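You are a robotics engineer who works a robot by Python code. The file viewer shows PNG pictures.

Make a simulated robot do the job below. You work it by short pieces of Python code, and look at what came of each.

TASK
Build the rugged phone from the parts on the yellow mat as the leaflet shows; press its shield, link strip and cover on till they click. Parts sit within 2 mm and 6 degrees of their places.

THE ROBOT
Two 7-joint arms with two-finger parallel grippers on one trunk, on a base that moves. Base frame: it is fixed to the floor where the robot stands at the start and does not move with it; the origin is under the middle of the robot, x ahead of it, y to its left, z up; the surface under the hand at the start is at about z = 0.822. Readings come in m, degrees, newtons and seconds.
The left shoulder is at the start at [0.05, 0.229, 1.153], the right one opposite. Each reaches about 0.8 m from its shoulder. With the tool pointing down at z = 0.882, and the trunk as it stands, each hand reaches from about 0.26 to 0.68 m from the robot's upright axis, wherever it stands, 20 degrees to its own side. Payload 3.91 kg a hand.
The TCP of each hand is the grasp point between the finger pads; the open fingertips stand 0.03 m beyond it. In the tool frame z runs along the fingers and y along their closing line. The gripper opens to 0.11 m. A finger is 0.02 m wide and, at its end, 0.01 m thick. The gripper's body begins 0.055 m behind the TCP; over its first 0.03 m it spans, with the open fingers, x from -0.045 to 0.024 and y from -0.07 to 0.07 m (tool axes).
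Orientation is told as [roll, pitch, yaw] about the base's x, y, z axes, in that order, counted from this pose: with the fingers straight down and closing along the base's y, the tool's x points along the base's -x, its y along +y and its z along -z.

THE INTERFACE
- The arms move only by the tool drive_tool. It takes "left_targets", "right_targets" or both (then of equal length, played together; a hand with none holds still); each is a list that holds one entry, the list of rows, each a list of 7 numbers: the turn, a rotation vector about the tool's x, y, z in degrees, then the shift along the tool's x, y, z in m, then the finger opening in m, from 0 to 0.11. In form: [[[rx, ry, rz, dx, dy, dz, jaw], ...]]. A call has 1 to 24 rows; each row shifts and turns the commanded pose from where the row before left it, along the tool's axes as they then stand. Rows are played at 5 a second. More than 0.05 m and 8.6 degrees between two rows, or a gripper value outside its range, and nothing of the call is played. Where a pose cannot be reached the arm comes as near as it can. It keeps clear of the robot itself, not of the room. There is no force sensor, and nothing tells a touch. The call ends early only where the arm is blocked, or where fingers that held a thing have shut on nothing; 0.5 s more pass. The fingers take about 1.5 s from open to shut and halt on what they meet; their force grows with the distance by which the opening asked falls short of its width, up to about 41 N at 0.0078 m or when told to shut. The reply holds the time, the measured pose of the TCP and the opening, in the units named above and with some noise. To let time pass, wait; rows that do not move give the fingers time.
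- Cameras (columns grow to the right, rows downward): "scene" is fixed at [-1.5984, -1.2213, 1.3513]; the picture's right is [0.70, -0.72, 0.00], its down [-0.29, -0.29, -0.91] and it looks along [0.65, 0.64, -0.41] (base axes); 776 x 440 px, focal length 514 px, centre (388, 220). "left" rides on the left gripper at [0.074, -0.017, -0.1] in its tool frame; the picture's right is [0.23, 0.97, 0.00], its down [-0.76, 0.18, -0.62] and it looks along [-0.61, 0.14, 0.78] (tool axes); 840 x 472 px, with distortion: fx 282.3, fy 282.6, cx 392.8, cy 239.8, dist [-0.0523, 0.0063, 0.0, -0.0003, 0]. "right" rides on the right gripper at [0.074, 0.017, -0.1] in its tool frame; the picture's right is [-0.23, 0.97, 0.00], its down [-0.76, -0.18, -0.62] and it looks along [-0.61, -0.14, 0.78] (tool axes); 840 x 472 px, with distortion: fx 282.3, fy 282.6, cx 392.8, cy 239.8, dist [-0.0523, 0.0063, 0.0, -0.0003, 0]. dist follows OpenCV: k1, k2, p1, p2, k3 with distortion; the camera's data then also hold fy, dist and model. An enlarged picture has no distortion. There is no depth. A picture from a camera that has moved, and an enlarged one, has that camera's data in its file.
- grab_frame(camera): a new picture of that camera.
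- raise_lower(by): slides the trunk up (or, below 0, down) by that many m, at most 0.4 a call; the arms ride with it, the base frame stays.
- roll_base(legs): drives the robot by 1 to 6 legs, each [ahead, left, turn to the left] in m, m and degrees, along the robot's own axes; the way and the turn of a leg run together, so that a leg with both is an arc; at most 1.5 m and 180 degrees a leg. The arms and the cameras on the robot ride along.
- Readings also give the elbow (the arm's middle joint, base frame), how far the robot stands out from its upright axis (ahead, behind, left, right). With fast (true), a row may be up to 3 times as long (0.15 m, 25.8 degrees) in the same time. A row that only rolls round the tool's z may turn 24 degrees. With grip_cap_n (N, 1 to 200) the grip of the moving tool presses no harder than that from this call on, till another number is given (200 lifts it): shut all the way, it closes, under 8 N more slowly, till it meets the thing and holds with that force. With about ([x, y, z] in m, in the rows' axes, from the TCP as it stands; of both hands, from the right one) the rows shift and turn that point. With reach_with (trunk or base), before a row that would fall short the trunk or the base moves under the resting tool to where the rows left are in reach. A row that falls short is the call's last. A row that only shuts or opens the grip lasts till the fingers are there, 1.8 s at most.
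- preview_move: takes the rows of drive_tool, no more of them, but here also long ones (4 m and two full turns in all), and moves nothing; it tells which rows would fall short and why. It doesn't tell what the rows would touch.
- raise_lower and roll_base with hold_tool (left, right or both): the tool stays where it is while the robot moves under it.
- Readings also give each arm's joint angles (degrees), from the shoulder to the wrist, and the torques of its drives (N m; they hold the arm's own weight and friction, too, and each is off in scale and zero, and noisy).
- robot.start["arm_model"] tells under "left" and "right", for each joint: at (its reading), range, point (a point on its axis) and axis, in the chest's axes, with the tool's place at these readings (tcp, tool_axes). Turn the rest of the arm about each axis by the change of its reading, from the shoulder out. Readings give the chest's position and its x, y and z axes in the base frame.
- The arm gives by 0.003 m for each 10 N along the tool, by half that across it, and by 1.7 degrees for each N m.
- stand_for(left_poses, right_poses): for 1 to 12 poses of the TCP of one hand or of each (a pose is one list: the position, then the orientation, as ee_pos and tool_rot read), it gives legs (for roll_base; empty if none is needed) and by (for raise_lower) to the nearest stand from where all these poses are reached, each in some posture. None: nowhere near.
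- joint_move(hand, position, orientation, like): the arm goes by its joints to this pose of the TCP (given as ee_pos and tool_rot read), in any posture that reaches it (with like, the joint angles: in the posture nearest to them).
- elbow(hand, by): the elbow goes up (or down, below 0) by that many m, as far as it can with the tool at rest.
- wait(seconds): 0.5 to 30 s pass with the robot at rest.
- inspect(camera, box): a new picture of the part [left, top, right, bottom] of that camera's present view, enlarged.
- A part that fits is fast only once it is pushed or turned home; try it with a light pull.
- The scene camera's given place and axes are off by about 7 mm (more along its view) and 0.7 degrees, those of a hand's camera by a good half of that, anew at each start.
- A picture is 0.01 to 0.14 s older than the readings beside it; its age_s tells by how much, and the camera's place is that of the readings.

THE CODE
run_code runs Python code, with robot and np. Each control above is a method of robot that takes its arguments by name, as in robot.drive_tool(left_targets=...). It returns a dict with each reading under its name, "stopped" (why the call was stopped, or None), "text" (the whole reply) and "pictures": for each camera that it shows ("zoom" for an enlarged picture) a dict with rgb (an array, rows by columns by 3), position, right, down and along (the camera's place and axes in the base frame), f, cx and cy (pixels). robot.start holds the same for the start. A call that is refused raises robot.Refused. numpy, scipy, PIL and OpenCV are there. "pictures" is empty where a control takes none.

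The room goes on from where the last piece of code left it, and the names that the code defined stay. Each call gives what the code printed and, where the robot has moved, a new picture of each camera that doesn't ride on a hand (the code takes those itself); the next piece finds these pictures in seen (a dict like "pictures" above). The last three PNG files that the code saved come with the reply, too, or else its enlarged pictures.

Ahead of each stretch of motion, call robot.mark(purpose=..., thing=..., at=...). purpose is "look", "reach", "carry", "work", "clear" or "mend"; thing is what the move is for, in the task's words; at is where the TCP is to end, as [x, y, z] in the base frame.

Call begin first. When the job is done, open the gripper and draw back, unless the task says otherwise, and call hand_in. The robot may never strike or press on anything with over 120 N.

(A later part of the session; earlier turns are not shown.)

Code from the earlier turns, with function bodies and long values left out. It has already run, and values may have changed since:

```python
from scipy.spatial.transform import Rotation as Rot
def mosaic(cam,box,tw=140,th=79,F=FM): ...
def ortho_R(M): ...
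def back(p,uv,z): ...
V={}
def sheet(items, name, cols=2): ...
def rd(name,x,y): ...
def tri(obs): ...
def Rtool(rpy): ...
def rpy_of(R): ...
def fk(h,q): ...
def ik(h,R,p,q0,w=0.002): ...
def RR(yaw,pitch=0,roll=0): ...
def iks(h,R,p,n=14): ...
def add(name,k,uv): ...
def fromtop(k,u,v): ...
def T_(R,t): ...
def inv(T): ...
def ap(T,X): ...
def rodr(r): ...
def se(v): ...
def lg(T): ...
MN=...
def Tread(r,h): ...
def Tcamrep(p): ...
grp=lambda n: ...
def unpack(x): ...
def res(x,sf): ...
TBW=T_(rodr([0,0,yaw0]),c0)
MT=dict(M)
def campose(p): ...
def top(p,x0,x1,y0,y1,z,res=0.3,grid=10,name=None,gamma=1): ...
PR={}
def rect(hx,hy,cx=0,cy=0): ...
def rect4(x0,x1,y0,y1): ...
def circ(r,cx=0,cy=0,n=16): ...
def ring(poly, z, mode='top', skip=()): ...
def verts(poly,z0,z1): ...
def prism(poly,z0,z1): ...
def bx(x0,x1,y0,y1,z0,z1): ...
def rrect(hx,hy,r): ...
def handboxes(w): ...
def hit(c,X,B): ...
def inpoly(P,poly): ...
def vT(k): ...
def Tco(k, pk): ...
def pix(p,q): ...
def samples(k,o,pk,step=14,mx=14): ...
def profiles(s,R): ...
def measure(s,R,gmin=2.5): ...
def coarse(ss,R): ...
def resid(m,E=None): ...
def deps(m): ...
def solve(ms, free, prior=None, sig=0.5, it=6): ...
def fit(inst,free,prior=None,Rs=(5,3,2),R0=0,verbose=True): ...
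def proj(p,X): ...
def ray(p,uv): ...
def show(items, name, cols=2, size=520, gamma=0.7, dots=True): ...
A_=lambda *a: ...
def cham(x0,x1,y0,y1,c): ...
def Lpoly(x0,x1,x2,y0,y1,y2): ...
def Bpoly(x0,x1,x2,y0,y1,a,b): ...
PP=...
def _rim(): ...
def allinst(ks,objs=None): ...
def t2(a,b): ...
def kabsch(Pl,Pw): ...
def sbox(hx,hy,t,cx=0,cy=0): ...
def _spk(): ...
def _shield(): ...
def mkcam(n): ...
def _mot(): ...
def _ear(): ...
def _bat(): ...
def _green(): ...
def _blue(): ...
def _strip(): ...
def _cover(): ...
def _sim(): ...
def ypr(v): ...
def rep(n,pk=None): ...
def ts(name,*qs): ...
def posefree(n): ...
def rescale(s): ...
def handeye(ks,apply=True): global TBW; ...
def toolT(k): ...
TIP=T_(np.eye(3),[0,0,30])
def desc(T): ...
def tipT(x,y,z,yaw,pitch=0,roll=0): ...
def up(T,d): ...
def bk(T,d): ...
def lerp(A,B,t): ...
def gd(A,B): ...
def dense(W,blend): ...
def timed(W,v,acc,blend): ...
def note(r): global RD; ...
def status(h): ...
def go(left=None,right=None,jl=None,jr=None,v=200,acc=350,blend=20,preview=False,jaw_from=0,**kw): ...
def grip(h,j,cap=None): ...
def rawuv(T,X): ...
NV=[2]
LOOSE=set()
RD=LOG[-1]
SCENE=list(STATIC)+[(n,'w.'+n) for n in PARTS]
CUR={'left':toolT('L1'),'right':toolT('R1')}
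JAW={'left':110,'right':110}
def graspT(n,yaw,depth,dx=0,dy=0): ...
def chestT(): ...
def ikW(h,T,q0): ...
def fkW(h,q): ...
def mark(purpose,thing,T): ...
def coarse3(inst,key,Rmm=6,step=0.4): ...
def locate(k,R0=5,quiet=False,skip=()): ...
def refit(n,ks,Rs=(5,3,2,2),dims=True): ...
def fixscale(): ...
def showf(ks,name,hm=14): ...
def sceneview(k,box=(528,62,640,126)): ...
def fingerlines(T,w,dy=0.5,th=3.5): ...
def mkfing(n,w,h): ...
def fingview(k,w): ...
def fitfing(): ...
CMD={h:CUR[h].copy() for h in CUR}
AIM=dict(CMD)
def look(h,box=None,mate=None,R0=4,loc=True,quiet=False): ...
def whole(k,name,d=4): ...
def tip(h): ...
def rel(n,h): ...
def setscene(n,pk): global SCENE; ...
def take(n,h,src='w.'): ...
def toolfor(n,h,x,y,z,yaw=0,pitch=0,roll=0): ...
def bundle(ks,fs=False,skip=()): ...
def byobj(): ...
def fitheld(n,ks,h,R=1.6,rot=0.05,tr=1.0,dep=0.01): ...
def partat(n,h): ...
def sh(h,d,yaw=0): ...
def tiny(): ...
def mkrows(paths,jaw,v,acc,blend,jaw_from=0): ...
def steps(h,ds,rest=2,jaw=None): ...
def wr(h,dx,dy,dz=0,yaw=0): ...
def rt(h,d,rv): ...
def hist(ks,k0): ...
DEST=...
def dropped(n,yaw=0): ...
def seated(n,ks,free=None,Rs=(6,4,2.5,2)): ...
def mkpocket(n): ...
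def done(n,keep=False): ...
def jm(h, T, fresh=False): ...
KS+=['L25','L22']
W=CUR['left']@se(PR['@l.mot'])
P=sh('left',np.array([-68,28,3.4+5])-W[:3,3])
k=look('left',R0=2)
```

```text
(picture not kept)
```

```python
k=look('left',R0=3); byobj(); fitheld('mot',[k],'left'); hist(('L27','L28',k),'L27'); show([(k,tip('left'),24),('L28',tip('left'),24)],'a',2,(700,600)); whole(k,'b')
```

```text
L29 n 805/950 med 0.58 in1 0.70 tip [-69.56  29.41   2.91] ypr [165.19  -0.16   0.07] | vs aim [-0.99  1.17 -0.43] [ 0.02  0.2  -0.03] | vs cmd [ 0.67  1.75 -0.11]
{'pB': (69, 0.36), 'pU': (41, 0.53), 'pV': (6, 1.28), 'rim': (146, 0.35), 'screw': (3, 0.29), 'mat': (12, 0.57), 'ear': (45, 0.39), 'bcam': (100, 0.8), 'blue': (65, 0.74), 'shield': (76, 1.06), 'strip': (13, 1.99), 'cover': (54, 0.72), 'sim': (112, 0.97), 'pK': (63, 0.26)}
held n 13/13 med 0.20 in1 0.92 | tool in part tip [-0.57  0.23 -1.62] ypr [165.2    0.14   0.24]
part at [-68.98  29.17   4.52] ypr [-0.01  0.25  0.25]
L27 act [0. 0. 0.] [0. 0. 0.] cmd [0. 0. 0.] [0. 0. 0.] [89.8, 20.2, -104.3, 110.1, -95.2, 76.5, 76.0] [12.41, -0.12, 5.86, 1.14, -0.12, -0.08, -0.09]
L28 act [-1.13  0.64 -4.73] [ 0.02  0.2  -0.03] cmd [-0.24 -0.53 -4.3 ] [-0. -0. -0.] [89.3, 20.0, -104.7, 109.8, -95.8, 76.3, 76.2] [12.08, -0.5, 5.82, 0.97, -0.42, -0.32, -0.01]
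L29 act [-1.13  0.64 -4.73] [ 0.02  0.2  -0.03] cmd [-0.24 -0.53 -4.3 ] [-0. -0. -0.] [89.3, 20.0, -104.7, 109.8, -95.8, 76.3, 76.2] [12.08, -0.5, 5.82, 0.97, -0.42, -0.32, -0.01]
at 36 s; pictures: a.png, b.png
```

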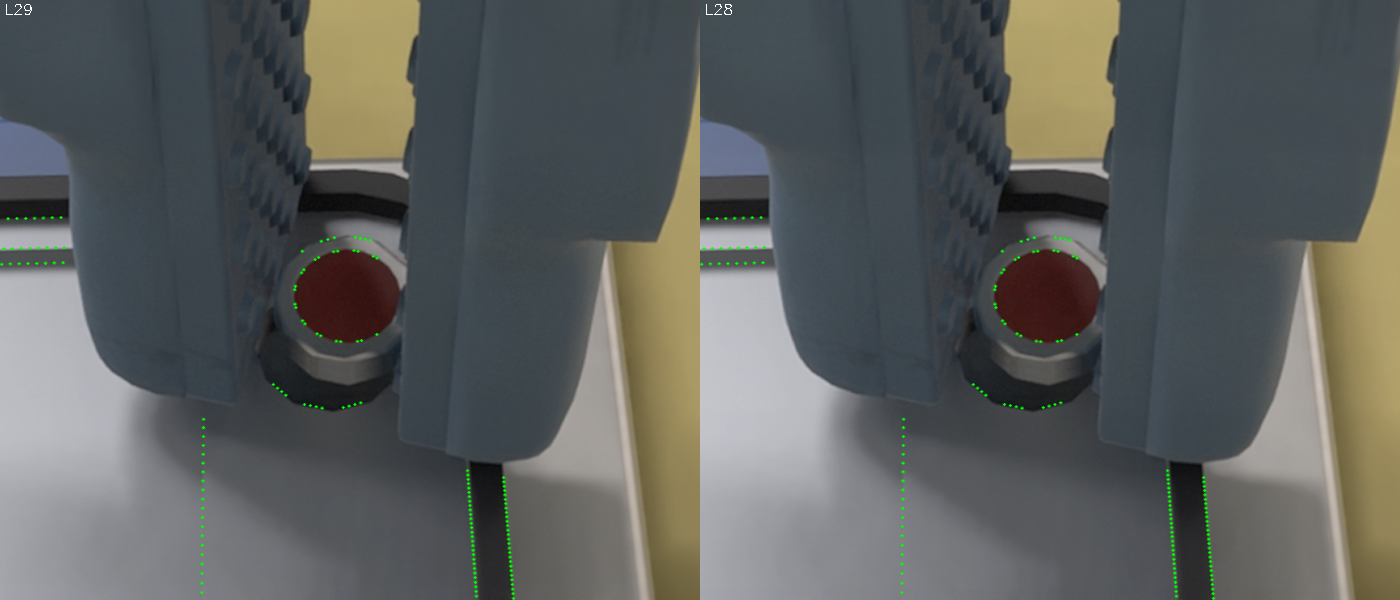

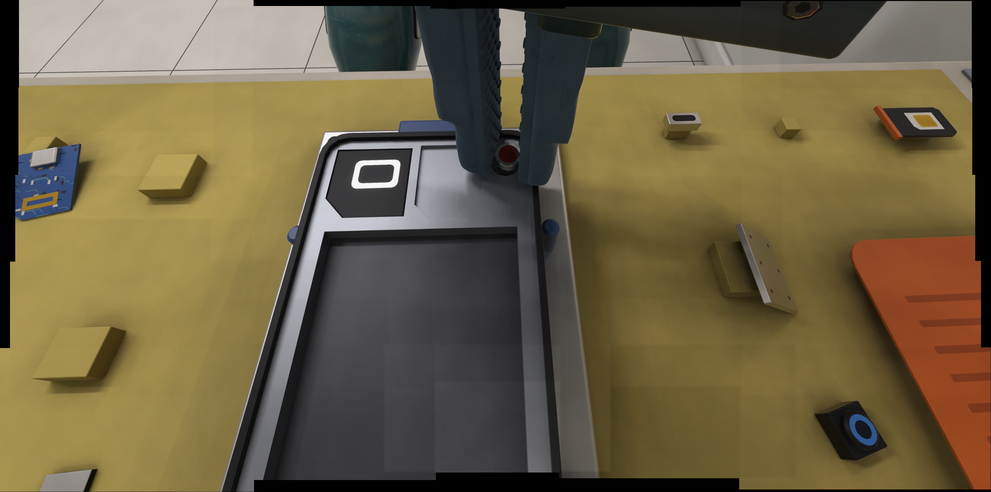

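```python
src=r'''
PHONE=list(PP)+['rim']
def locate(k,R0=5,quiet=False,skip=()):
    h=V[k]['cam']; inst=[i for i in allinst([k]) if (i[2] is None or i[2][0]!='@') and i[1] not in skip and i[1] not in LOOSE]
    if R0: coarse3(inst,'v.'+k,min(R0,6),0.4)
    pks={i[2] for i in inst if i[1] in PHONE and i[2]}; free={'v.'+k:None}; pri=None
    if pks:
        pk=pks.pop(); free[pk]=[2,3,4]; p0=PR[pk].copy(); pri=lambda:(PR[pk]-p0)/0.1
    out=fit(inst,free,pri,Rs=(7,4,2.5,2),verbose=False); CUR[h]=toolT(k)
    if pri: PH[0]=PR[pk].copy()
    print(k,out,desc(CUR[h]),'| vs aim',np.round((CUR[h]@TIP-AIM[h]@TIP)[:3,3],2),np.round(lg(CUR[h]@inv(AIM[h]))[:3],2),'| vs cmd',np.round((CUR[h]@TIP-CMD[h]@TIP)[:3,3],2),'| frame yaw,x,y',np.round(PH[0][2:5],2))
def viewscene(k):
    PR['ph.'+k]=PH[0].copy(); h=V[k]['cam']
    V[k]['scene']=[(n,'ph.'+k if n in PHONE else pk) for n,pk in SCENE if V[k].get('mate') or not(pk and pk[0]=='@' and pk[1]!=h[0])]
def look(h,box=None,mate=None,R0=4,loc=True,quiet=False):
    k=h[0].upper()+str(NV[0]); NV[0]+=1
    p=mosaic(h,box or [100,0,700,300]); V[k]=p; p['rd']=RD; p['mate']=mate; p['cmd']=CMD[h].copy(); viewscene(k)
    T=CUR[h]@MT[h]; T2=inv(TBW)@Tcamrep(p)@inv(MN[h])@MT[h]; T[:3,:3]=T2[:3,:3]
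    if np.linalg.norm(T[:3,3]-T2[:3,3])>6: T=T2; R0=6
    PR['v.'+k]=lg(T); p['T']=T; o='left' if h=='right' else 'right'
    p['hands']=[(MT[h],RD[h+'_width']*1000+0.8),(inv(CUR[o])@T,RD[o+'_width']*1000)]
    if loc: locate(k,R0,quiet)
    tiny(); return k
def partat(n,h):
    W=inv(se(PH[0]))@CUR[h]@se(PR['@'+h[0]+'.'+n]); print('part in frame',np.round(W[:3,3],2),'ypr',np.round(ypr(lg(W)),2)); return W
def toolfor(n,h,x,y,z,yaw=0,pitch=0,roll=0): return se(PH[0])@T_(Rot.from_euler('ZYX',[yaw,pitch,roll],degrees=True).as_matrix(),[x,y,z])@inv(se(PR['@'+h[0]+'.'+n]))
'''
open('lib11.py','w').write(src); exec(src); PH=[np.zeros(6)]
for k in('L27','L28','L29'): viewscene(k); locate(k,0)
byobj()
steps('left',[[0,0,1.05]])
k=look('left',R0=2); partat('mot','left'); hist(('L27','L29',k),'L27')
```

```text
L27 n 945/979 med 0.25 in1 0.90 tip [-68.33  28.77   7.63] ypr [165.22   0.04   0.03] | vs aim [0.24 0.53 4.29] [ 0. -0. -0.] | vs cmd [1.91 1.1  4.61] | frame yaw,x,y [-0.01  0.02 -0.  ]
L28 n 902/951 med 0.28 in1 0.89 tip [-69.45  29.06   2.89] ypr [165.25  -0.08  -0.06] | vs aim [-0.88  0.82 -0.44] [0.12 0.09 0.03] | vs cmd [ 0.78  1.4  -0.13] | frame yaw,x,y [ 0.03  0.23 -0.28]
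L29 n 901/951 med 0.27 in1 0.89 tip [-69.45  29.05   2.89] ypr [165.25  -0.07  -0.07] | vs aim [-0.88  0.81 -0.44] [0.12 0.08 0.03] | vs cmd [ 0.78  1.38 -0.13] | frame yaw,x,y [ 0.02  0.23 -0.3 ]
{'pB': (70, 0.11), 'pU': (41, 0.32), 'pV': (6, 0.4), 'rim': (146, 0.24), 'screw': (4, 0.44), 'mat': (32, 0.47), 'ear': (56, 0.35), 'bcam': (107, 0.47), 'blue': (98, 0.43), 'shield': (80, 0.43), 'strip': (30, 0.16), 'cover': (54, 0.3), 'sim': (114, 0.26), 'pK': (63, 0.17)}
left read tip [-69.39  27.12   3.77] ypr [165.19   0.     0.  ] w 9.2 q [  89   20 -105  110  -96   76   76] t 36.5
L30 n 907/954 med 0.25 in1 0.89 tip [-69.61  27.81   2.92] ypr [165.22   0.05   0.02] | vs aim [-0.16 -1.24 -1.02] [-0.12 -0.1  -0.03] | vs cmd [ 0.62  0.14 -1.15] | frame yaw,x,y [ 0.02  0.23 -0.3 ]
part in frame [-69.26  27.9    4.54] ypr [-0.    0.03  0.24]
L27 act [0. 0. 0.] [0. 0. 0.] cmd [0. 0. 0.] [0. 0. 0.] [89.8, 20.2, -104.3, 110.1, -95.2, 76.5, 76.0] [12.41, -0.12, 5.86, 1.14, -0.12, -0.08, -0.09]
L29 act [-1.08  0.22 -4.74] [0.12 0.08 0.03] cmd [-0.24 -0.53 -4.3 ] [-0. -0. -0.] [89.3, 20.0, -104.7, 109.8, -95.8, 76.3, 76.2] [12.08, -0.5, 5.82, 0.97, -0.42, -0.32, -0.01]
L30 act [-1.29 -0.96 -4.7 ] [ 0.   -0.01 -0.  ] cmd [-0.25 -0.52 -3.25] [-0. -0.  0.] [89.3, 20.0, -104.6, 110.0, -95.9, 76.2, 76.3] [11.87, -0.02, 5.94, 1.48, -0.13, -0.09, -0.05]
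at 37 s; pictures: scene, z.png
```

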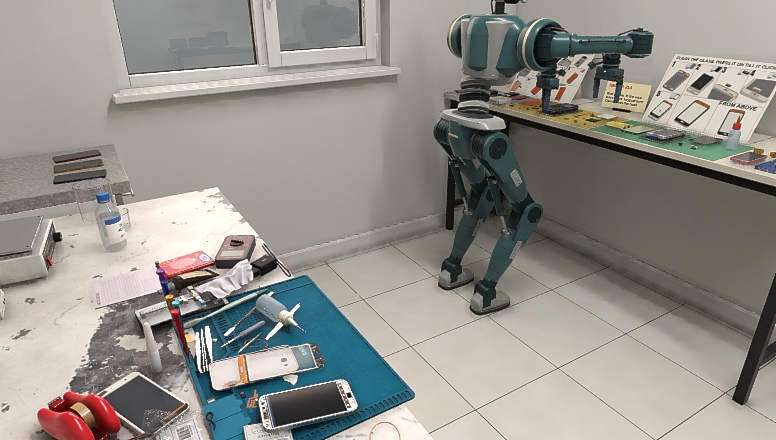

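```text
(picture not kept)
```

```python
steps('left',[[1.26,0.1,0]])
k=look('left',R0=2); partat('mot','left'); hist(('L27','L30',k),'L27')
```

```text
left read tip [-67.79  28.15   3.27] ypr [165.19   0.     0.  ] w 9.2 q [  89   20 -105  110  -96   76   76] t 37.2
L31 n 937/972 med 0.27 in1 0.90 tip [-67.92  28.16   2.93] ypr [165.19   0.03   0.04] | vs aim [0.43 0.25 0.01] [-0.01  0.02 -0.03] | vs cmd [ 1.05  0.4  -1.14] | frame yaw,x,y [ 0.01  0.26 -0.31]
part in frame [-67.61  28.23   4.55] ypr [-0.01  0.06  0.23]
L27 act [0. 0. 0.] [0. 0. 0.] cmd [0. 0. 0.] [0. 0. 0.] [89.8, 20.2, -104.3, 110.1, -95.2, 76.5, 76.0] [12.41, -0.12, 5.86, 1.14, -0.12, -0.08, -0.09]
L30 act [-1.29 -0.96 -4.7 ] [ 0.   -0.01 -0.  ] cmd [-0.25 -0.52 -3.25] [-0. -0.  0.] [89.3, 20.0, -104.6, 110.0, -95.9, 76.2, 76.3] [11.87, -0.02, 5.94, 1.48, -0.13, -0.09, -0.05]
L31 act [ 0.41 -0.61 -4.7 ] [-0.    0.01 -0.03] cmd [ 1.02 -0.43 -3.25] [-0. -0.  0.] [89.2, 20.0, -104.6, 109.7, -95.8, 76.2, 75.9] [12.36, 0.51, 6.03, 1.37, -0.16, -0.06, -0.03]
at 37 s; pictures: scene, z.png
```

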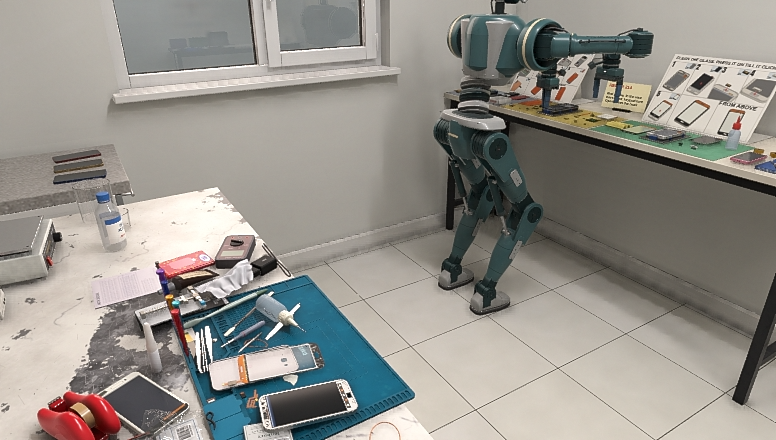

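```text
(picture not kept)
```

```python
TH=np.radians(56); U=A_(np.cos(TH),np.sin(TH),0); Wd=A_(-np.sin(TH),np.cos(TH),0); Zd=A_(0,0,1); UW=np.array([U,Wd,Zd])
def hist(ks,k0):
    T0=toolT(k0); C0=V[k0]['cmd']; h=V[k0]['cam']
    for kk in ks:
        l=V[kk]['rd']; print(kk,'uwz act',np.round(UW@(toolT(kk)[:3,3]-T0[:3,3]),2),np.round(UW@lg(toolT(kk)@inv(T0))[:3],2),'cmd',np.round(UW@(V[kk]['cmd'][:3,3]-C0[:3,3]),2),np.round(UW@lg(V[kk]['cmd']@inv(C0))[:3],2),l[h+'_joint torques'])
steps('left',[-1.9*U]); k1=look('left',R0=2)
steps('left',[1.55*U]); k=look('left',R0=2); partat('mot','left'); hist(('L27','L30','L31',k1,k),'L31')
```

```text
left read tip [-69.68  27.05   4.07] ypr [165.19   0.     0.  ] w 9.2 q [  89   20 -105  110  -96   76   76] t 37.9
L32 n 924/959 med 0.25 in1 0.91 tip [-68.92  26.45   2.97] ypr [165.21   0.04   0.01] | vs aim [ 0.07 -0.13  0.04] [ 0.02 -0.02  0.02] | vs cmd [ 1.12  0.26 -1.09] | frame yaw,x,y [ 0.01  0.26 -0.31]
left read tip [-68.23  27.42   4.07] ypr [165.19   0.     0.  ] w 9.2 q [  89   20 -105  110  -96   76   76] t 38.6
L33 n 923/961 med 0.25 in1 0.90 tip [-68.44  27.31   2.93] ypr [165.21   0.03   0.03] | vs aim [-0.39 -0.42 -0.04] [-0.01  0.02 -0.  ] | vs cmd [ 0.73 -0.16 -1.14] | frame yaw,x,y [-0.02  0.28 -0.28]
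part in frame [-68.16  27.33   4.55] ypr [0.03 0.05 0.24]
L27 uwz act [0.28 0.68 4.7 ] [-0.01 -0.01  0.03] cmd [-0.21  1.08  3.25] [ 0. -0. -0.] [12.41, -0.12, 5.86, 1.14, -0.12, -0.08, -0.09]
L30 uwz act [-1.24  1.21 -0.01] [-0.02 -0.02  0.03] cmd [-0.78  0.99  0.  ] [-0.  0.  0.] [11.87, -0.02, 5.94, 1.48, -0.13, -0.09, -0.05]
L31 uwz act [0. 0. 0.] [0. 0. 0.] cmd [0. 0. 0.] [0. 0. 0.] [12.36, 0.51, 6.03, 1.37, -0.16, -0.06, -0.03]
L32 uwz act [-1.99 -0.12  0.04] [-0.01 -0.03  0.02] cmd [-1.9   0.01 -0.  ] [0. 0. 0.] [12.07, 0.17, 5.97, 1.38, -0.13, -0.07, -0.06]
L33 uwz act [-0.99 -0.04 -0.  ] [ 0.   -0.01  0.02] cmd [-0.35  0.   -0.  ] [ 0. -0.  0.] [12.46, 0.24, 5.96, 1.36, -0.14, -0.03, -0.03]
at 39 s; pictures: scene, z.png
```

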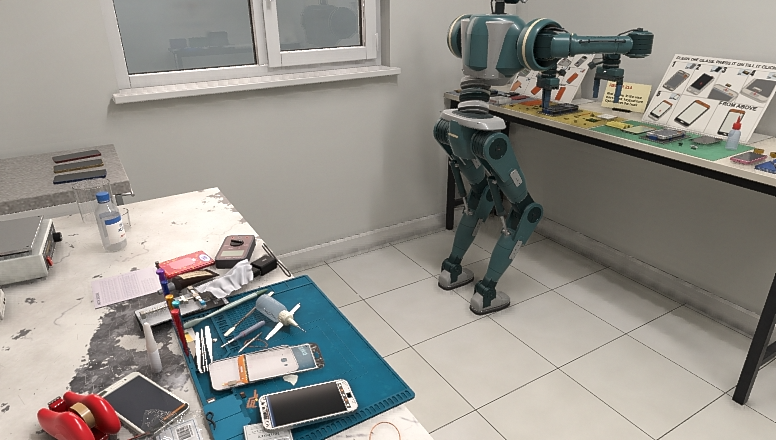

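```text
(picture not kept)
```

```python
TH=np.radians(58.8); U=A_(np.cos(TH),np.sin(TH),0); Wd=A_(-np.sin(TH),np.cos(TH),0); UW=np.array([U,Wd,Zd])
go(left=rt('left',[0,0,0],-0.5*Wd),v=30,acc=300)
k=look('left',R0=2); W=partat('mot','left'); print('err uwz',UW@(ap(W,[0,0,-3.4])-[-68,28,0])); hist(('L27','L30','L31','L32','L33',k),'L31')
hist(('L8','L11','L12','L13','L15','L16','L17','L18','L19','L20','L22'),'L16'); hist(('L4','L5','L7'),'L7')
```

```text
left read tip [-68.31  27.33   4.17] ypr [165.19   0.2   -0.4 ] w 9.2 q [  89   20 -105  110  -96   76   76] t 39.3
L34 n 904/950 med 0.25 in1 0.91 tip [-68.51  27.3    3.02] ypr [165.2    0.17  -0.47] | vs aim [-0.2  -0.24  0.09] [ 0.01 -0.   -0.01] | vs cmd [ 0.53 -0.4  -1.05] | frame yaw,x,y [-0.01  0.28 -0.28]
part in frame [-68.22  27.31   4.64] ypr [ 0.01 -0.21  0.68]
err uwz [-0.6638 -0.1548  1.2415]
L27 uwz act [0.31 0.66 4.7 ] [-0.01 -0.01  0.03] cmd [-0.16  1.09  3.25] [ 0. -0. -0.] [12.41, -0.12, 5.86, 1.14, -0.12, -0.08, -0.09]
L30 uwz act [-1.18  1.27 -0.01] [-0.02 -0.02  0.03] cmd [-0.73  1.03  0.  ] [-0.  0.  0.] [11.87, -0.02, 5.94, 1.48, -0.13, -0.09, -0.05]
L31 uwz act [0. 0. 0.] [0. 0. 0.] cmd [0. 0. 0.] [0. 0. 0.] [12.36, 0.51, 6.03, 1.37, -0.16, -0.06, -0.03]
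L32 uwz act [-1.99 -0.03  0.04] [-0.01 -0.03  0.02] cmd [-1.9  0.1 -0. ] [0. 0. 0.] [12.07, 0.17, 5.97, 1.38, -0.13, -0.07, -0.06]
L33 uwz act [-1.    0.01 -0.  ] [-0.   -0.01  0.02] cmd [-0.35  0.02 -0.  ] [ 0. -0.  0.] [12.46, 0.24, 5.96, 1.36, -0.14, -0.03, -0.03]
L34 uwz act [-1.31  0.05  0.09] [ 0.01 -0.52  0.01] cmd [-0.35  0.02 -0.  ] [-0.  -0.5 -0. ] [12.3, 0.1, 5.92, 1.37, -0.16, -0.06, -0.05]
L8 uwz act [-0.21  0.06  3.83] [-0.02  0.01  0.05] cmd [0.18 0.04 4.9 ] [-0. -0.  0.] [12.18, 0.18, 5.82, 0.73, -0.19, -0.1, -0.08]
L11 uwz act [-0.07  0.01  1.38] [ 0.01  0.   -0.02] cmd [-0.06 -0.01  1.3 ] [-0. -0.  0.] [12.88, 0.13, 6.07, 0.95, -0.13, -0.02, -0.03]
L12 uwz act [-0.02 -0.05  0.06] [ 0.   -0.   -0.01] cmd [-0.5  -0.05  0.1 ] [-0. -0.  0.] [12.42, -0.12, 6.11, 0.99, -0.14, -0.03, -0.05]
L13 uwz act [-1.21 -0.03  0.07] [-0.01 -0.01 -0.03] cmd [-1.07  0.02 -0.  ] [-0.  0. -0.] [12.38, 0.29, 6.06, 0.91, -0.12, -0.06, -0.05]
L15 uwz act [-1.12 -0.    0.03] [ 0.    0.   -0.02] cmd [-0.36  0.05 -0.  ] [-0.  0. -0.] [12.7, 0.55, 6.0, 0.99, -0.15, -0.03, -0.03]
L16 uwz act [0. 0. 0.] [0. 0. 0.] cmd [0. 0. 0.] [0. 0. 0.] [12.69, -0.01, 6.08, 1.04, -0.14, -0.03, -0.03]
L17 uwz act [ 0.12  1.01 -0.05] [-0.   -0.   -0.02] cmd [-0.41  0.02 -0.  ] [-0. -0. -0.] [12.53, -0.21, 6.05, 0.95, -0.13, -0.04, -0.05]
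L18 uwz act [-1.04  0.06 -0.08] [ 0.01  0.01 -0.03] cmd [-0.89 -0.84  0.  ] [-0.26  0.14 -0.  ] [12.47, 0.69, 6.0, 1.1, -0.14, -0.04, -0.03]
L19 uwz act [-0.31  0.88 -0.03] [-0.01  0.74  0.03] cmd [ 0.03 -0.46  0.  ] [0.07 0.76 0.  ] [12.43, -0.15, 6.08, 1.0, -0.12, -0.05, -0.05]
L20 uwz act [-0.37 -0.09 -0.07] [-0.01  0.73  0.  ] cmd [ 0.32 -1.32 -0.  ] [0.07 0.76 0.  ] [12.5, 0.03, 6.02, 1.13, -0.15, -0.06, -0.02]
L22 uwz act [ 0.53 -0.06 -1.05] [-0.01  0.72  0.01] cmd [ 0.32 -1.31 -1.1 ] [0.07 0.76 0.  ] [12.68, 0.28, 6.13, 1.09, -0.13, -0.06, -0.03]
L4 uwz act [-3.41 -2.65  7.62] [-0.47  0.   -0.75] cmd [-2.45 -2.37  7.69] [-0.39  0.06 -0.44] [15.14, 0.37, 4.99, 0.22, -0.35, 0.2, 0.0]
L5 uwz act [-0.03 -0.02  0.14] [ 0.    0.01 -0.  ] cmd [0. 0. 0.] [0. 0. 0.] [15.2, 0.54, 4.83, 0.18, -0.34, 0.21, 0.01]
L7 uwz act [0. 0. 0.] [0. 0. 0.] cmd [0. 0. 0.] [0. 0. 0.] [15.3, 0.13, 4.86, -0.03, -0.29, 0.33, -0.05]
at 39 s; pictures: scene, z.png
```

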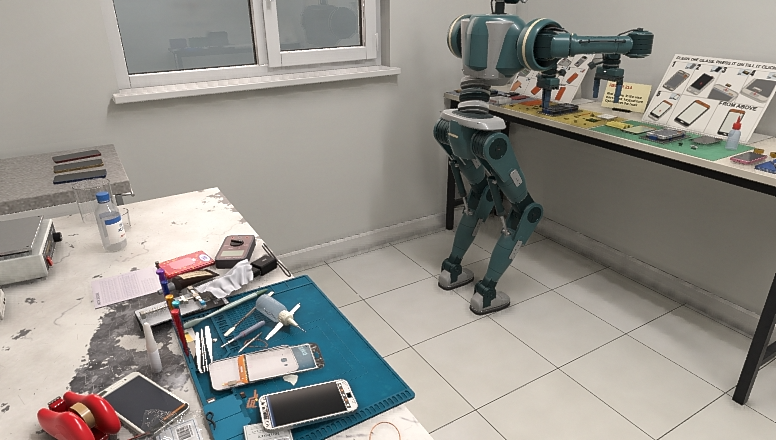

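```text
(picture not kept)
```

```python
def step1(h,d,rv,rest=2):
    T=rt(h,d,rv); e=lg(inv(CUR[h])@T); rows=[[float(a) for a in np.r_[e[:3],e[3:]/1000,JAW[h]/1000]]]+[[0.,0,0,0,0,0,JAW[h]/1000]]*rest
    note(robot.drive_tool(**{h+'_targets':[rows]})); CMD[h]=CMD[h]@inv(CUR[h])@T; CUR[h]=AIM[h]=T; status(h)
step1('left',0.56*U+0.1*Wd,0.6*Wd+0.04*U)
k=look('left',R0=2); W=partat('mot','left'); print('err uwz',UW@(ap(W,[0,0,-3.4])-[-68,28,0])); hist(('L31','L33','L34',k),'L31')
```

```text
left read tip [-69.15  28.61   4.67] ypr [165.19   0.1    0.2 ] w 9.2 q [  89   20 -105  110  -96   76   76] t 40.0
L35 n 940/977 med 0.26 in1 0.90 tip [-67.82  28.27   3.09] ypr [165.21   0.04   0.04] | vs aim [0.66 0.7  0.07] [ 0.03 -0.09  0.01] | vs cmd [ 1.19  0.3  -0.98] | frame yaw,x,y [-0.04  0.3  -0.24]
part in frame [-67.57  28.24   4.71] ypr [0.05 0.05 0.22]
err uwz [ 0.4337 -0.2346  1.3058]
L31 uwz act [0. 0. 0.] [0. 0. 0.] cmd [0. 0. 0.] [0. 0. 0.] [12.36, 0.51, 6.03, 1.37, -0.16, -0.06, -0.03]
L33 uwz act [-1.    0.01 -0.  ] [-0.   -0.01  0.02] cmd [-0.35  0.02 -0.  ] [ 0. -0.  0.] [12.46, 0.24, 5.96, 1.36, -0.14, -0.03, -0.03]
L34 uwz act [-1.31  0.05  0.09] [ 0.01 -0.52  0.01] cmd [-0.35  0.02 -0.  ] [-0.  -0.5 -0. ] [12.3, 0.1, 5.92, 1.37, -0.16, -0.06, -0.05]
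L35 uwz act [ 0.15 -0.02  0.16] [-0.02  0.    0.02] cmd [ 0.21  0.12 -0.  ] [ 0.04  0.1  -0.  ] [12.09, -0.11, 5.94, 1.44, -0.14, -0.02, -0.01]
at 40 s; pictures: scene, z.png
```

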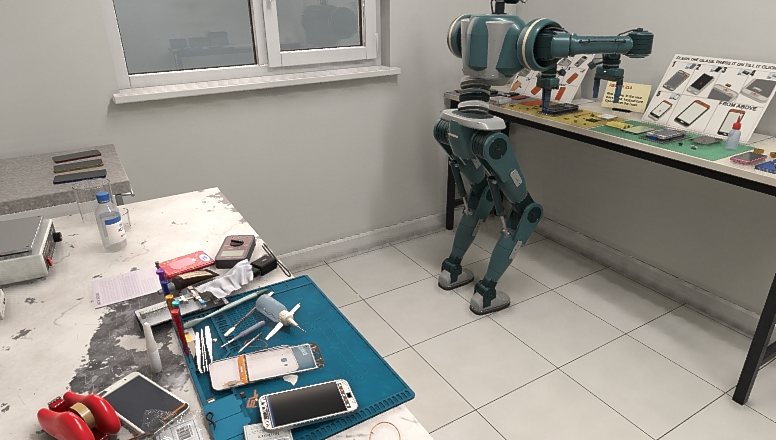

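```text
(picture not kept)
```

```python
step1('left',-0.72*U-0.85*Wd,[0,0,0])
k=look('left',R0=2); W=partat('mot','left'); print('err uwz',UW@(ap(W,[0,0,-3.4])-[-68,28,0])); hist(('L35',k),'L35')
```

```text
left read tip [-67.66  26.     4.17] ypr [165.19   0.1    0.2 ] w 9.2 q [  89   20 -104  109  -96   76   76] t 40.7
L36 n 942/980 med 0.27 in1 0.91 tip [-67.6   26.75   3.05] ypr [165.19   0.02   0.01] | vs aim [-0.13 -0.46 -0.04] [ 0.04  0.01 -0.03] | vs cmd [ 1.06 -0.16 -1.02] | frame yaw,x,y [-0.04  0.31 -0.25]
part in frame [-67.35  26.72   4.67] ypr [0.03 0.06 0.26]
err uwz [-0.7514 -1.2094  1.2657]
L35 uwz act [0. 0. 0.] [0. 0. 0.] cmd [0. 0. 0.] [0. 0. 0.] [12.09, -0.11, 5.94, 1.44, -0.14, -0.02, -0.01]
L36 uwz act [-1.2  -0.99 -0.04] [ 0.03 -0.03 -0.03] cmd [-0.72 -0.85 -0.  ] [-0. -0. -0.] [12.1, 0.23, 5.97, 1.5, -0.17, -0.07, -0.04]
at 41 s; pictures: scene, z.png
```

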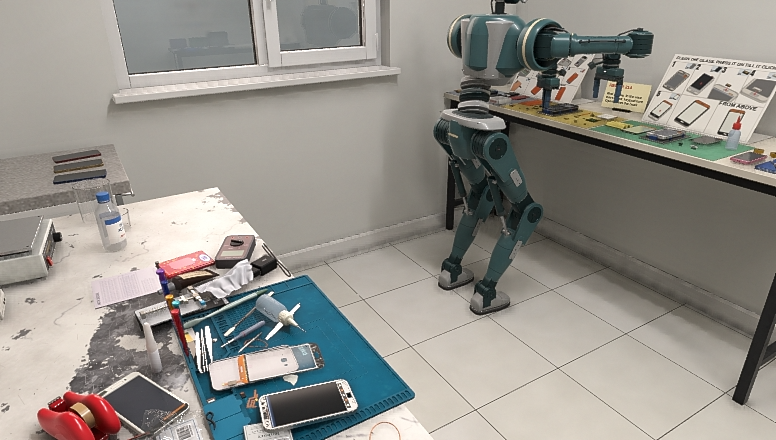

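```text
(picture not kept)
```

```python
steps('left',[-4*U-3.5*Wd+1.0*Zd,[0,0,0],4.31*U+4.48*Wd])
k=look('left',R0=2); W=partat('mot','left'); print('err uwz',UW@(ap(W,[0,0,-3.4])-[-68,28,0])); hist(('L35','L36',k),'L31')
```

```text
left read tip [-67.93  26.65   5.17] ypr [165.19   0.1    0.2 ] w 9.2 q [  89   20 -104  110  -96   76   76] t 41.8
L37 n 939/968 med 0.25 in1 0.90 tip [-68.46  27.4    4.03] ypr [165.21   0.04   0.05] | vs aim [-0.18 -0.13 -0.02] [-0.05 -0.    0.02] | vs cmd [ 0.88 -0.29 -1.04] | frame yaw,x,y [-0.04  0.3  -0.24]
part in frame [-68.2   27.36   5.65] ypr [0.05 0.06 0.21]
err uwz [-0.6419 -0.1474  2.2498]
L35 uwz act [ 0.15 -0.02  0.16] [-0.02  0.    0.02] cmd [ 0.21  0.12 -0.  ] [ 0.04  0.1  -0.  ] [12.09, -0.11, 5.94, 1.44, -0.14, -0.02, -0.01]
L36 uwz act [-1.05 -1.01  0.12] [ 0.02 -0.03 -0.  ] cmd [-0.51 -0.73 -0.  ] [ 0.04  0.1  -0.  ] [12.1, 0.23, 5.97, 1.5, -0.17, -0.07, -0.04]
L37 uwz act [-0.92  0.07  1.1 ] [-0.01  0.01  0.02] cmd [-0.2   0.25  1.  ] [ 0.04  0.1  -0.  ] [12.74, 0.39, 5.85, 1.34, -0.1, 0.02, -0.07]
at 42 s; pictures: scene, z.png
```

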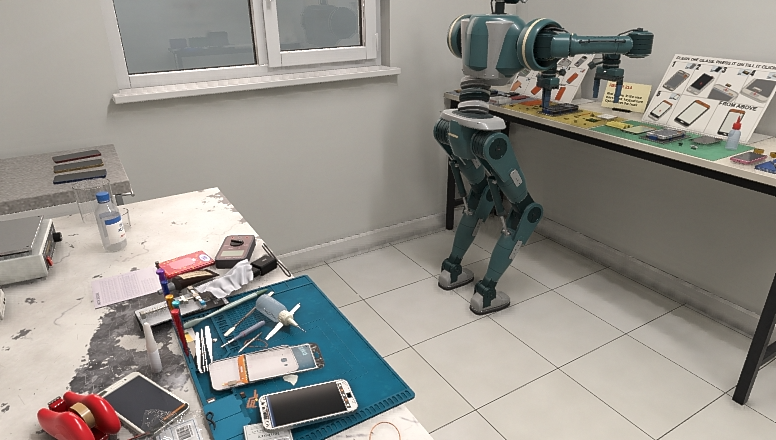

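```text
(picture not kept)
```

```python
def steps(h,ds,rest=2,jaws=None,**kw):
    rows=[]; R=CUR[h][:3,:3]
    for i,d in enumerate(ds):
        if jaws and jaws[i] is not None: JAW[h]=jaws[i]
        rows.append([0.,0.,0.]+[float(a)/1000 for a in R.T@np.array(d,float)]+[JAW[h]/1000])
    rows+=[[0.,0,0,0,0,0,JAW[h]/1000]]*rest
    r=robot.drive_tool(**{h+'_targets':[rows]},**kw); note(r); T=T_(np.eye(3),np.sum(ds,0))@CUR[h]
    CMD[h]=CMD[h]@inv(CUR[h])@T; CUR[h]=AIM[h]=T; status(h)
steps('left',[-0.35*U-1.0*Zd,[0,0,0],0.55*U,0.3*U],jaws=[None,None,None,14])
dropped('mot')
k=look('left',R0=2); hist((k,),'L31'); show([(k,[-68,28,0],18)],'a',1,(800,700),gamma=0.55)
```

```text
left read tip [-68.62  28.13   5.67] ypr [165.19   0.1    0.2 ] w 14.1 q [  89   20 -104  110  -96   76   76] t 43.3
L38 n 941/969 med 0.26 in1 0.89 tip [-67.72  28.6    4.08] ypr [165.21   0.03   0.02] | vs aim [0.48 0.78 1.04] [ 0.03 -0.01  0.  ] | vs cmd [1.36 0.49 0.01] | frame yaw,x,y [-0.03  0.3  -0.24]
L38 uwz act [0.48 0.06 1.15] [-0.   -0.02  0.02] cmd [ 0.3   0.25 -0.  ] [ 0.04  0.1  -0.  ] [12.49, 0.23, 6.01, 1.38, -0.14, -0.05, -0.03]
at 43 s; pictures: scene, z.png, a.png
```

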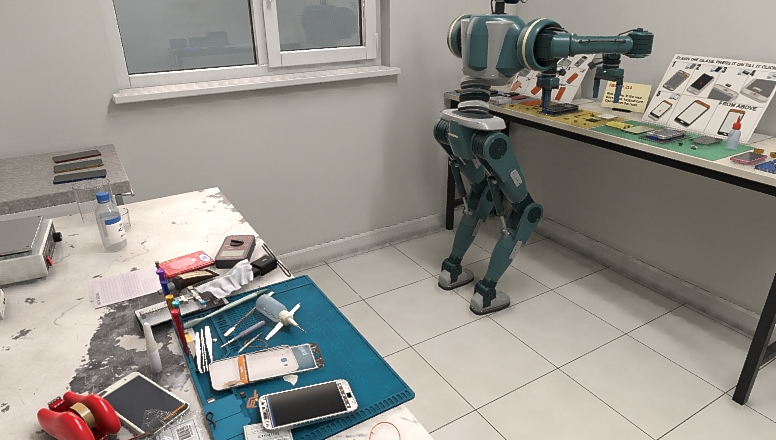

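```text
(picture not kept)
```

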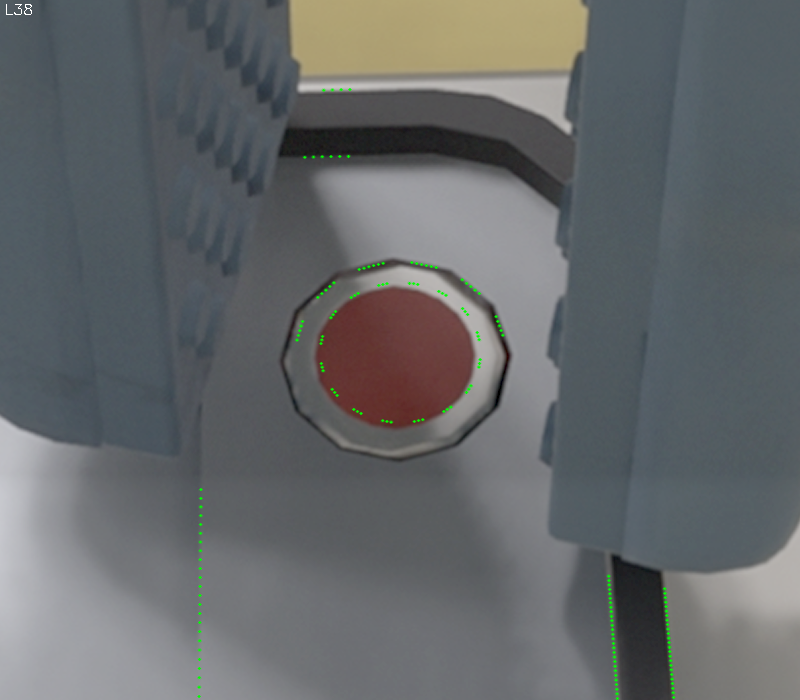

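```python
done('mot')
note(robot.wait(seconds=0.5)); status('left')
k=look('left',R0=2); hist(('L38',k),'L31')
for kk in('L27','L30','L31','L32','L33','L34','L35','L36','L37','L38',k):
    l=V[kk]['rd']; print(kk,l['clock'],l['left_joint angles'],l['chest position'],l['robot x, y, heading'],l['trunk travel left (down, up)'],l['right_joint angles'])
```

```text
left read tip [-68.59  28.03   5.67] ypr [165.19   0.1    0.2 ] w 14.1 q [  89   20 -104  110  -96   76   76] t 43.8
L39 n 955/987 med 0.26 in1 0.89 tip [-67.71  28.59   4.08] ypr [165.22   0.03   0.02] | vs aim [0.49 0.76 1.05] [ 0.03 -0.01  0.01] | vs cmd [1.37 0.48 0.01] | frame yaw,x,y [-0.03  0.3  -0.24]
L38 uwz act [0.48 0.06 1.15] [-0.   -0.02  0.02] cmd [ 0.3   0.25 -0.  ] [ 0.04  0.1  -0.  ] [12.49, 0.23, 6.01, 1.38, -0.14, -0.05, -0.03]
L39 uwz act [0.47 0.04 1.15] [-0.   -0.02  0.02] cmd [ 0.3   0.25 -0.  ] [ 0.04  0.1  -0.  ] [12.23, -0.03, 6.0, 1.4, -0.14, -0.05, -0.03]
L27 34.7 [89.8, 20.2, -104.3, 110.1, -95.2, 76.5, 76.0] [0.1863, -0.0298, 1.1522] [0.1841, -0.0316, -14.6] [-0.373, 0.13] [92.8, 48.3, -97.7, 104.0, -89.5, 84.1, -114.4]
L30 36.5 [89.3, 20.0, -104.6, 110.0, -95.9, 76.2, 76.3] [0.1863, -0.0298, 1.1521] [0.1841, -0.0316, -14.6] [-0.373, 0.13] [92.8, 48.3, -97.7, 104.0, -89.5, 84.1, -114.4]
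L31 37.2 [89.2, 20.0, -104.6, 109.7, -95.8, 76.2, 75.9] [0.1863, -0.0298, 1.1522] [0.1841, -0.0316, -14.6] [-0.373, 0.13] [92.8, 48.3, -97.7, 104.0, -89.5, 84.1, -114.4]
L32 37.9 [89.2, 19.7, -104.6, 109.6, -95.8, 76.2, 76.2] [0.1863, -0.0297, 1.1522] [0.1841, -0.0316, -14.6] [-0.373, 0.13] [92.8, 48.3, -97.7, 104.0, -89.5, 84.1, -114.4]
L33 38.6 [89.2, 19.9, -104.6, 109.7, -95.8, 76.2, 76.1] [0.1863, -0.0298, 1.1522] [0.1841, -0.0316, -14.6] [-0.373, 0.13] [92.8, 48.3, -97.7, 104.0, -89.5, 84.1, -114.4]
L34 39.3 [89.4, 19.5, -104.7, 109.6, -96.0, 76.5, 76.4] [0.1863, -0.0298, 1.1522] [0.1841, -0.0316, -14.6] [-0.373, 0.13] [92.8, 48.3, -97.7, 104.0, -89.5, 84.1, -114.4]
L35 40.0 [89.2, 20.0, -104.6, 109.7, -95.8, 76.2, 75.9] [0.1863, -0.0298, 1.1522] [0.1841, -0.0316, -14.6] [-0.373, 0.13] [92.8, 48.3, -97.7, 104.0, -89.5, 84.1, -114.4]
L36 40.7 [89.2, 19.8, -104.5, 109.4, -95.7, 76.3, 75.9] [0.1863, -0.0298, 1.1522] [0.1841, -0.0316, -14.6] [-0.373, 0.13] [92.8, 48.3, -97.7, 104.0, -89.5, 84.1, -114.4]
L37 41.8 [89.3, 19.9, -104.4, 109.7, -95.7, 76.4, 76.0] [0.1863, -0.0299, 1.1522] [0.1841, -0.0316, -14.6] [-0.373, 0.13] [92.8, 48.3, -97.7, 104.0, -89.5, 84.1, -114.4]
L38 43.3 [89.3, 20.1, -104.4, 109.7, -95.7, 76.4, 75.9] [0.1863, -0.0298, 1.1522] [0.1841, -0.0316, -14.6] [-0.373, 0.13] [92.8, 48.3, -97.7, 104.0, -89.5, 84.1, -114.4]
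L39 43.8 [89.3, 20.1, -104.4, 109.7, -95.7, 76.4, 75.9] [0.1863, -0.0298, 1.1522] [0.1841, -0.0316, -14.6] [-0.373, 0.13] [92.8, 48.3, -97.7, 104.0, -89.5, 84.1, -114.4]
at 44 s; pictures: scene, z.png
```

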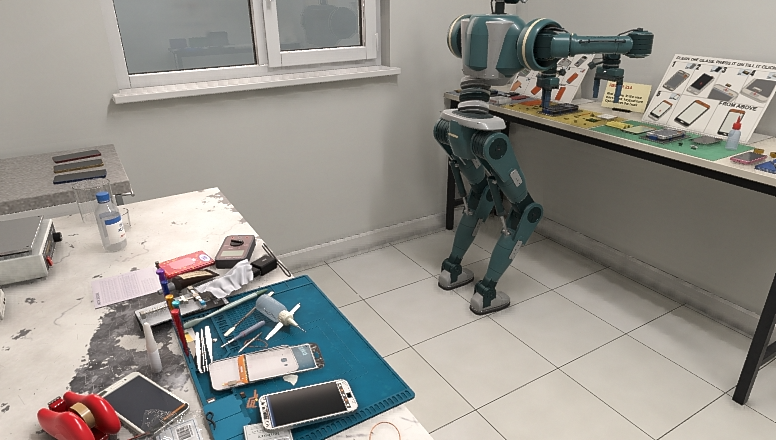

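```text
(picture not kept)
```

```python
def level(n):
    y=ypr(PR['w.'+n])[0]; T=se(A_(0,0,y,*PR['w.'+n][3:])); return T
def graspL(n,yaw,depth,dx=0,dy=0): return level(n)@tipT(dx,dy,-depth,yaw)
rep('ear')
G=graspL('ear',180,2.0,dx=-5.8); mark('reach','earpiece',G)
go(left=[up(CUR['left'],14),up(G,32),up(G,9)],jl=22,v=190,acc=400,blend=12,jaw_from=1)
k=look('left'); KS.append(k); refit('ear',KS); rel('ear','left')
G=graspL('ear',180,2.0,dx=-5.8)
go(left=G,v=60,acc=200)
k=look('left',R0=3); rel('ear','left'); show([(k,PR['w.ear'][3:],22)],'a',1,(700,600))
```

```text
ear pos [-95.07 105.03 -12.49] ypr [ 0.15 -0.21 -0.21] dim [2.87 6.92 5.61 1.59 3.57]
left read tip [-101.81  105.67   -5.23] ypr [179.89  -0.2    0.2 ] w 22.4 q [  88   35 -107  124 -101   76   90] t 45.5
L40 n 701/767 med 0.25 in1 0.93 tip [-102.01  104.95   -6.21] ypr [179.78  -0.2    0.14] | vs aim [-1.14 -0.06 -0.73] [-0.13  0.2  -0.37] | vs cmd [-0.04  0.29 -0.74] | frame yaw,x,y [-0.01  0.31 -0.19]
fit n 594/609 med 0.31 in1 0.86
ear pos [-95.07 105.03 -12.49] ypr [ 0.11 -0.24 -0.16] dim [2.87 6.92 5.61 1.58 3.57]
tool in ear tip [-6.92 -0.08  6.3 ] ypr [179.67  -0.44  -0.03]
left read tip [-100.57  105.77  -14.13] ypr [-179.71   -0.1    -0.4 ] w 22.4 q [  87   34 -109  123 -103   75   91] t 46.6
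L41 n 682/750 med 0.24 in1 0.95 tip [-100.37  105.11  -15.45] ypr [-179.71    0.01   -0.39] | vs aim [ 0.5   0.09 -0.96] [ 0.39 -0.01  0.18] | vs cmd [ 0.44  0.37 -1.7 ] | frame yaw,x,y [ 0.    0.3  -0.18]
tool in ear tip [-5.31  0.1  -2.94] ypr [-179.82   -0.23   -0.56]
at 47 s; pictures: scene, z.png, a.png
```

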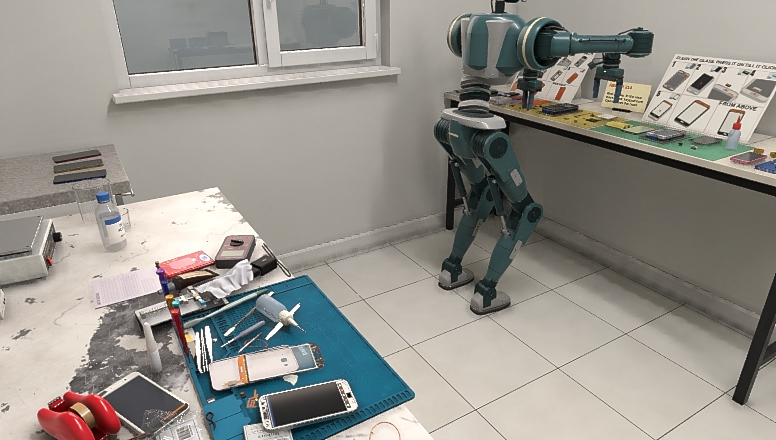

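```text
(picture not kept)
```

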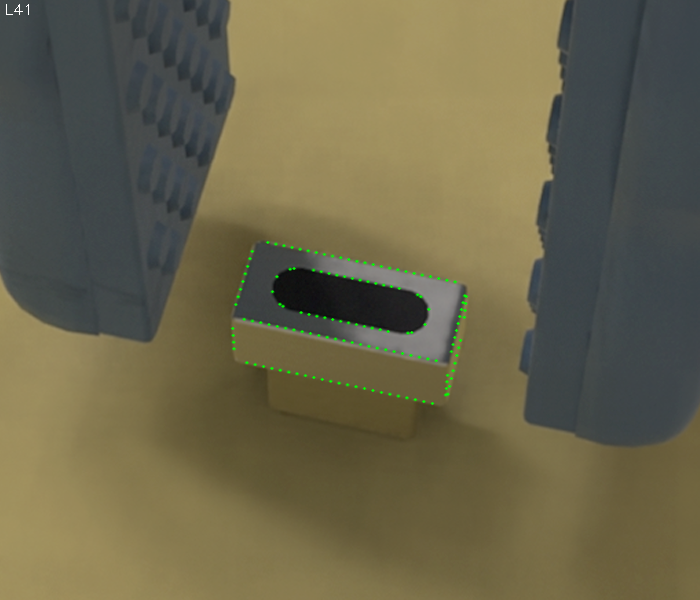

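```python
PR['w.ear'][:2]=0
grip('left',10,cap=4); take('ear','left')
P=toolfor('ear','left',73,-8,5.6+4.5); mark('carry','earpiece',up(P,-6))
go(left=[up(CUR['left'],36),up(P,16),P],v=190,acc=400,blend=14)
k=look('left'); fitheld('ear',[k],'left'); show([(k,tip('left'),22)],'a',1,(700,600))
```

```text
left read tip [-100.54  105.68  -14.03] ypr [-179.71   -0.1    -0.4 ] w 13.4 q [  87   34 -109  123 -103   75   91] t 47.5
left read tip [70.01 -7.49  8.37] ypr [-179.81    0.     -0.3 ] w 13.4 q [  88    7 -101   71  -88   78   65] t 49.8
L42 n 580/627 med 0.27 in1 0.90 tip [70.17 -7.7   7.67] ypr [-179.75    0.01   -0.3 ] | vs aim [2.17 0.39 0.53] [-0.09 -0.    0.07] | vs cmd [ 2.69  0.71 -1.96] | frame yaw,x,y [-0.01  0.34 -0.23]
held n 50/50 med 0.30 in1 0.80 | tool in part tip [-5.45  0.02 -2.96] ypr [-179.91    0.01   -0.39]
part in frame [75.28 -7.45 10.63] ypr [ 0.18 -0.   -0.09]
at 50 s; pictures: scene, z.png, a.png
```

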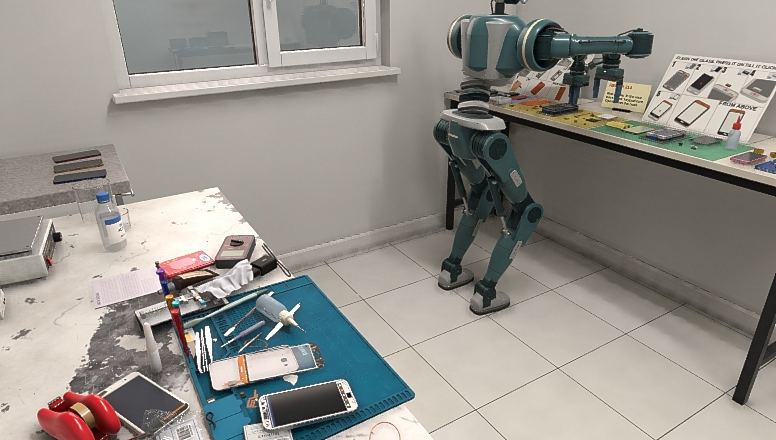

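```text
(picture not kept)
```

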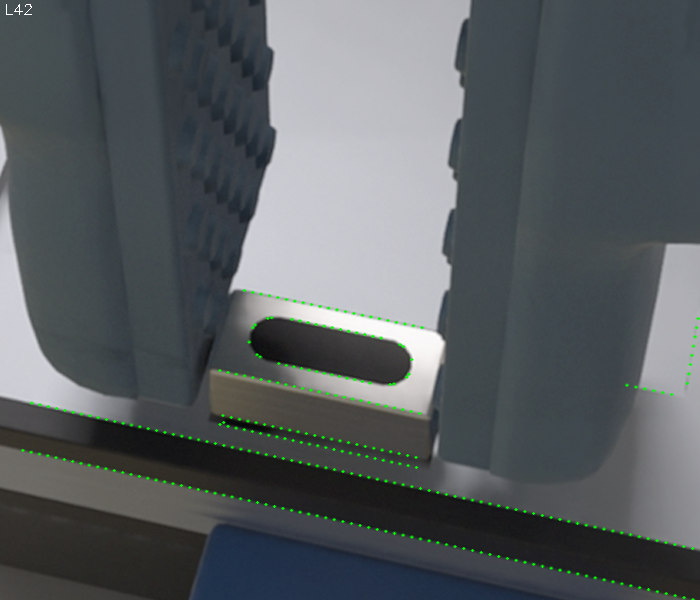

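```python
THK=dict(ear=5.6,bcam=6.65,gcam=6.65,blue=1.0,green=1.0,bat=5.5)
def err(n,h,tgt=None):
    W=partat(n,h); tgt=DEST[n][:2] if tgt is None else tgt; e=ap(W,[0,0,-THK[n]])-np.r_[tgt,0]; print('bottom err xyz',np.round(e,2),'uw',np.round((UW@e)[:2],2)); return e
e=err('ear','left')
go(left=sh('left',-e+1.4*Zd),v=40,acc=150)
k=look('left',R0=2); e=err('ear','left'); hist(('L42',k),'L42')
```

```text
part in frame [75.28 -7.45 10.63] ypr [ 0.18 -0.   -0.09]
bottom err xyz [2.28 0.54 5.03] uw [ 1.64 -1.67]
left read tip [66.74 -8.7   4.97] ypr [-179.71    0.1    -0.2 ] w 13.4 q [  88    7 -102   72  -89   78   66] t 50.7
L43 n 614/667 med 0.25 in1 0.91 tip [67.15 -8.3   4.5 ] ypr [-179.73    0.11   -0.27] | vs aim [-0.73 -0.06  0.47] [-0.03 -0.1   0.02] | vs cmd [ 1.96  0.66 -1.49] | frame yaw,x,y [-0.02  0.34 -0.23]
part in frame [72.26 -8.04  7.47] ypr [ 0.2  -0.1  -0.12]
bottom err xyz [-0.73 -0.06  1.87] uw [-0.42  0.59]
L42 uwz act [0. 0. 0.] [0. 0. 0.] cmd [0. 0. 0.] [0. 0. 0.] [15.52, 0.44, 5.69, 1.0, -0.24, -0.14, 0.01]
L43 uwz act [-2.08  2.32 -3.17] [-0.1  -0.02  0.02] cmd [-1.65  1.67 -3.63] [ 0.  0. -0.] [14.99, 0.34, 5.85, 0.79, -0.13, -0.04, -0.06]
at 51 s; pictures: scene, z.png
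```

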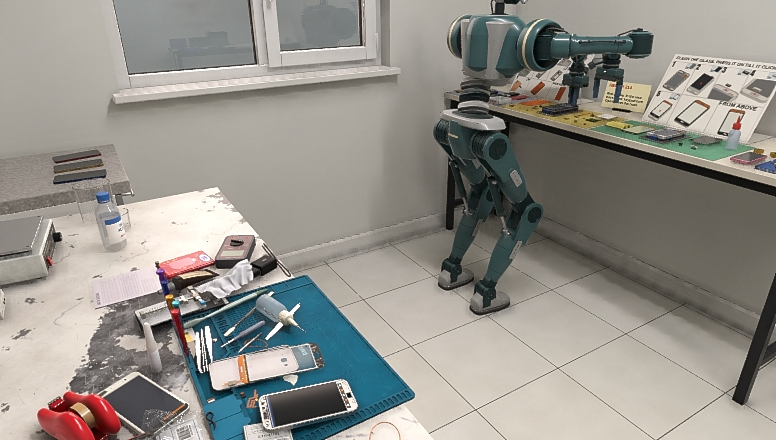

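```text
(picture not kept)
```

```python
steps('left',[[0.2,0.03,-1.0],[0.65,0.1,-1.0],[0,0,-0.9]])
k=look('left',R0=2); fitheld('ear',[k],'left',rot=1.0,dep=0.1); e=err('ear','left'); hist(('L43',k),'L43'); show([(k,tip('left')+[5,0,0],16)],'a',1,(700,600),gamma=0.55)
```

```text
left read tip [66.84 -9.5   3.27] ypr [-179.71    0.1    -0.2 ] w 13.4 q [  88    7 -102   72  -89   78   66] t 51.8
L44 n 621/671 med 0.23 in1 0.91 tip [67.1  -8.28  2.46] ypr [-179.72    0.12   -0.26] | vs aim [-0.91 -0.11  0.86] [-0.01 -0.    0.01] | vs cmd [ 1.05  0.56 -0.63] | frame yaw,x,y [-0.01  0.35 -0.24]
held n 46/46 med 0.21 in1 0.93 | tool in part tip [-5.48  0.02 -2.91] ypr [-179.87   -0.51   -0.36]
part in frame [72.2  -8.03  5.43] ypr [ 0.16 -0.63 -0.1 ]
part in frame [72.2  -8.03  5.43] ypr [ 0.16 -0.63 -0.1 ]
bottom err xyz [-0.74 -0.04 -0.17] uw [-0.42  0.61]
L43 uwz act [0. 0. 0.] [0. 0. 0.] cmd [0. 0. 0.] [0. 0. 0.] [14.99, 0.34, 5.85, 0.79, -0.13, -0.04, -0.06]
L44 uwz act [-0.01  0.06 -2.04] [-0.    0.    0.01] cmd [ 0.54 -0.66 -2.9 ] [-0. -0. -0.] [15.03, 0.14, 5.8, 0.75, -0.14, -0.02, -0.03]
at 52 s; pictures: scene, z.png, a.png
```

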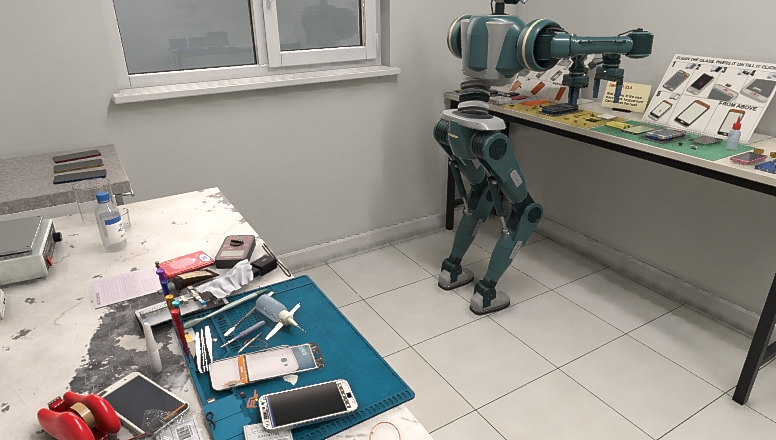

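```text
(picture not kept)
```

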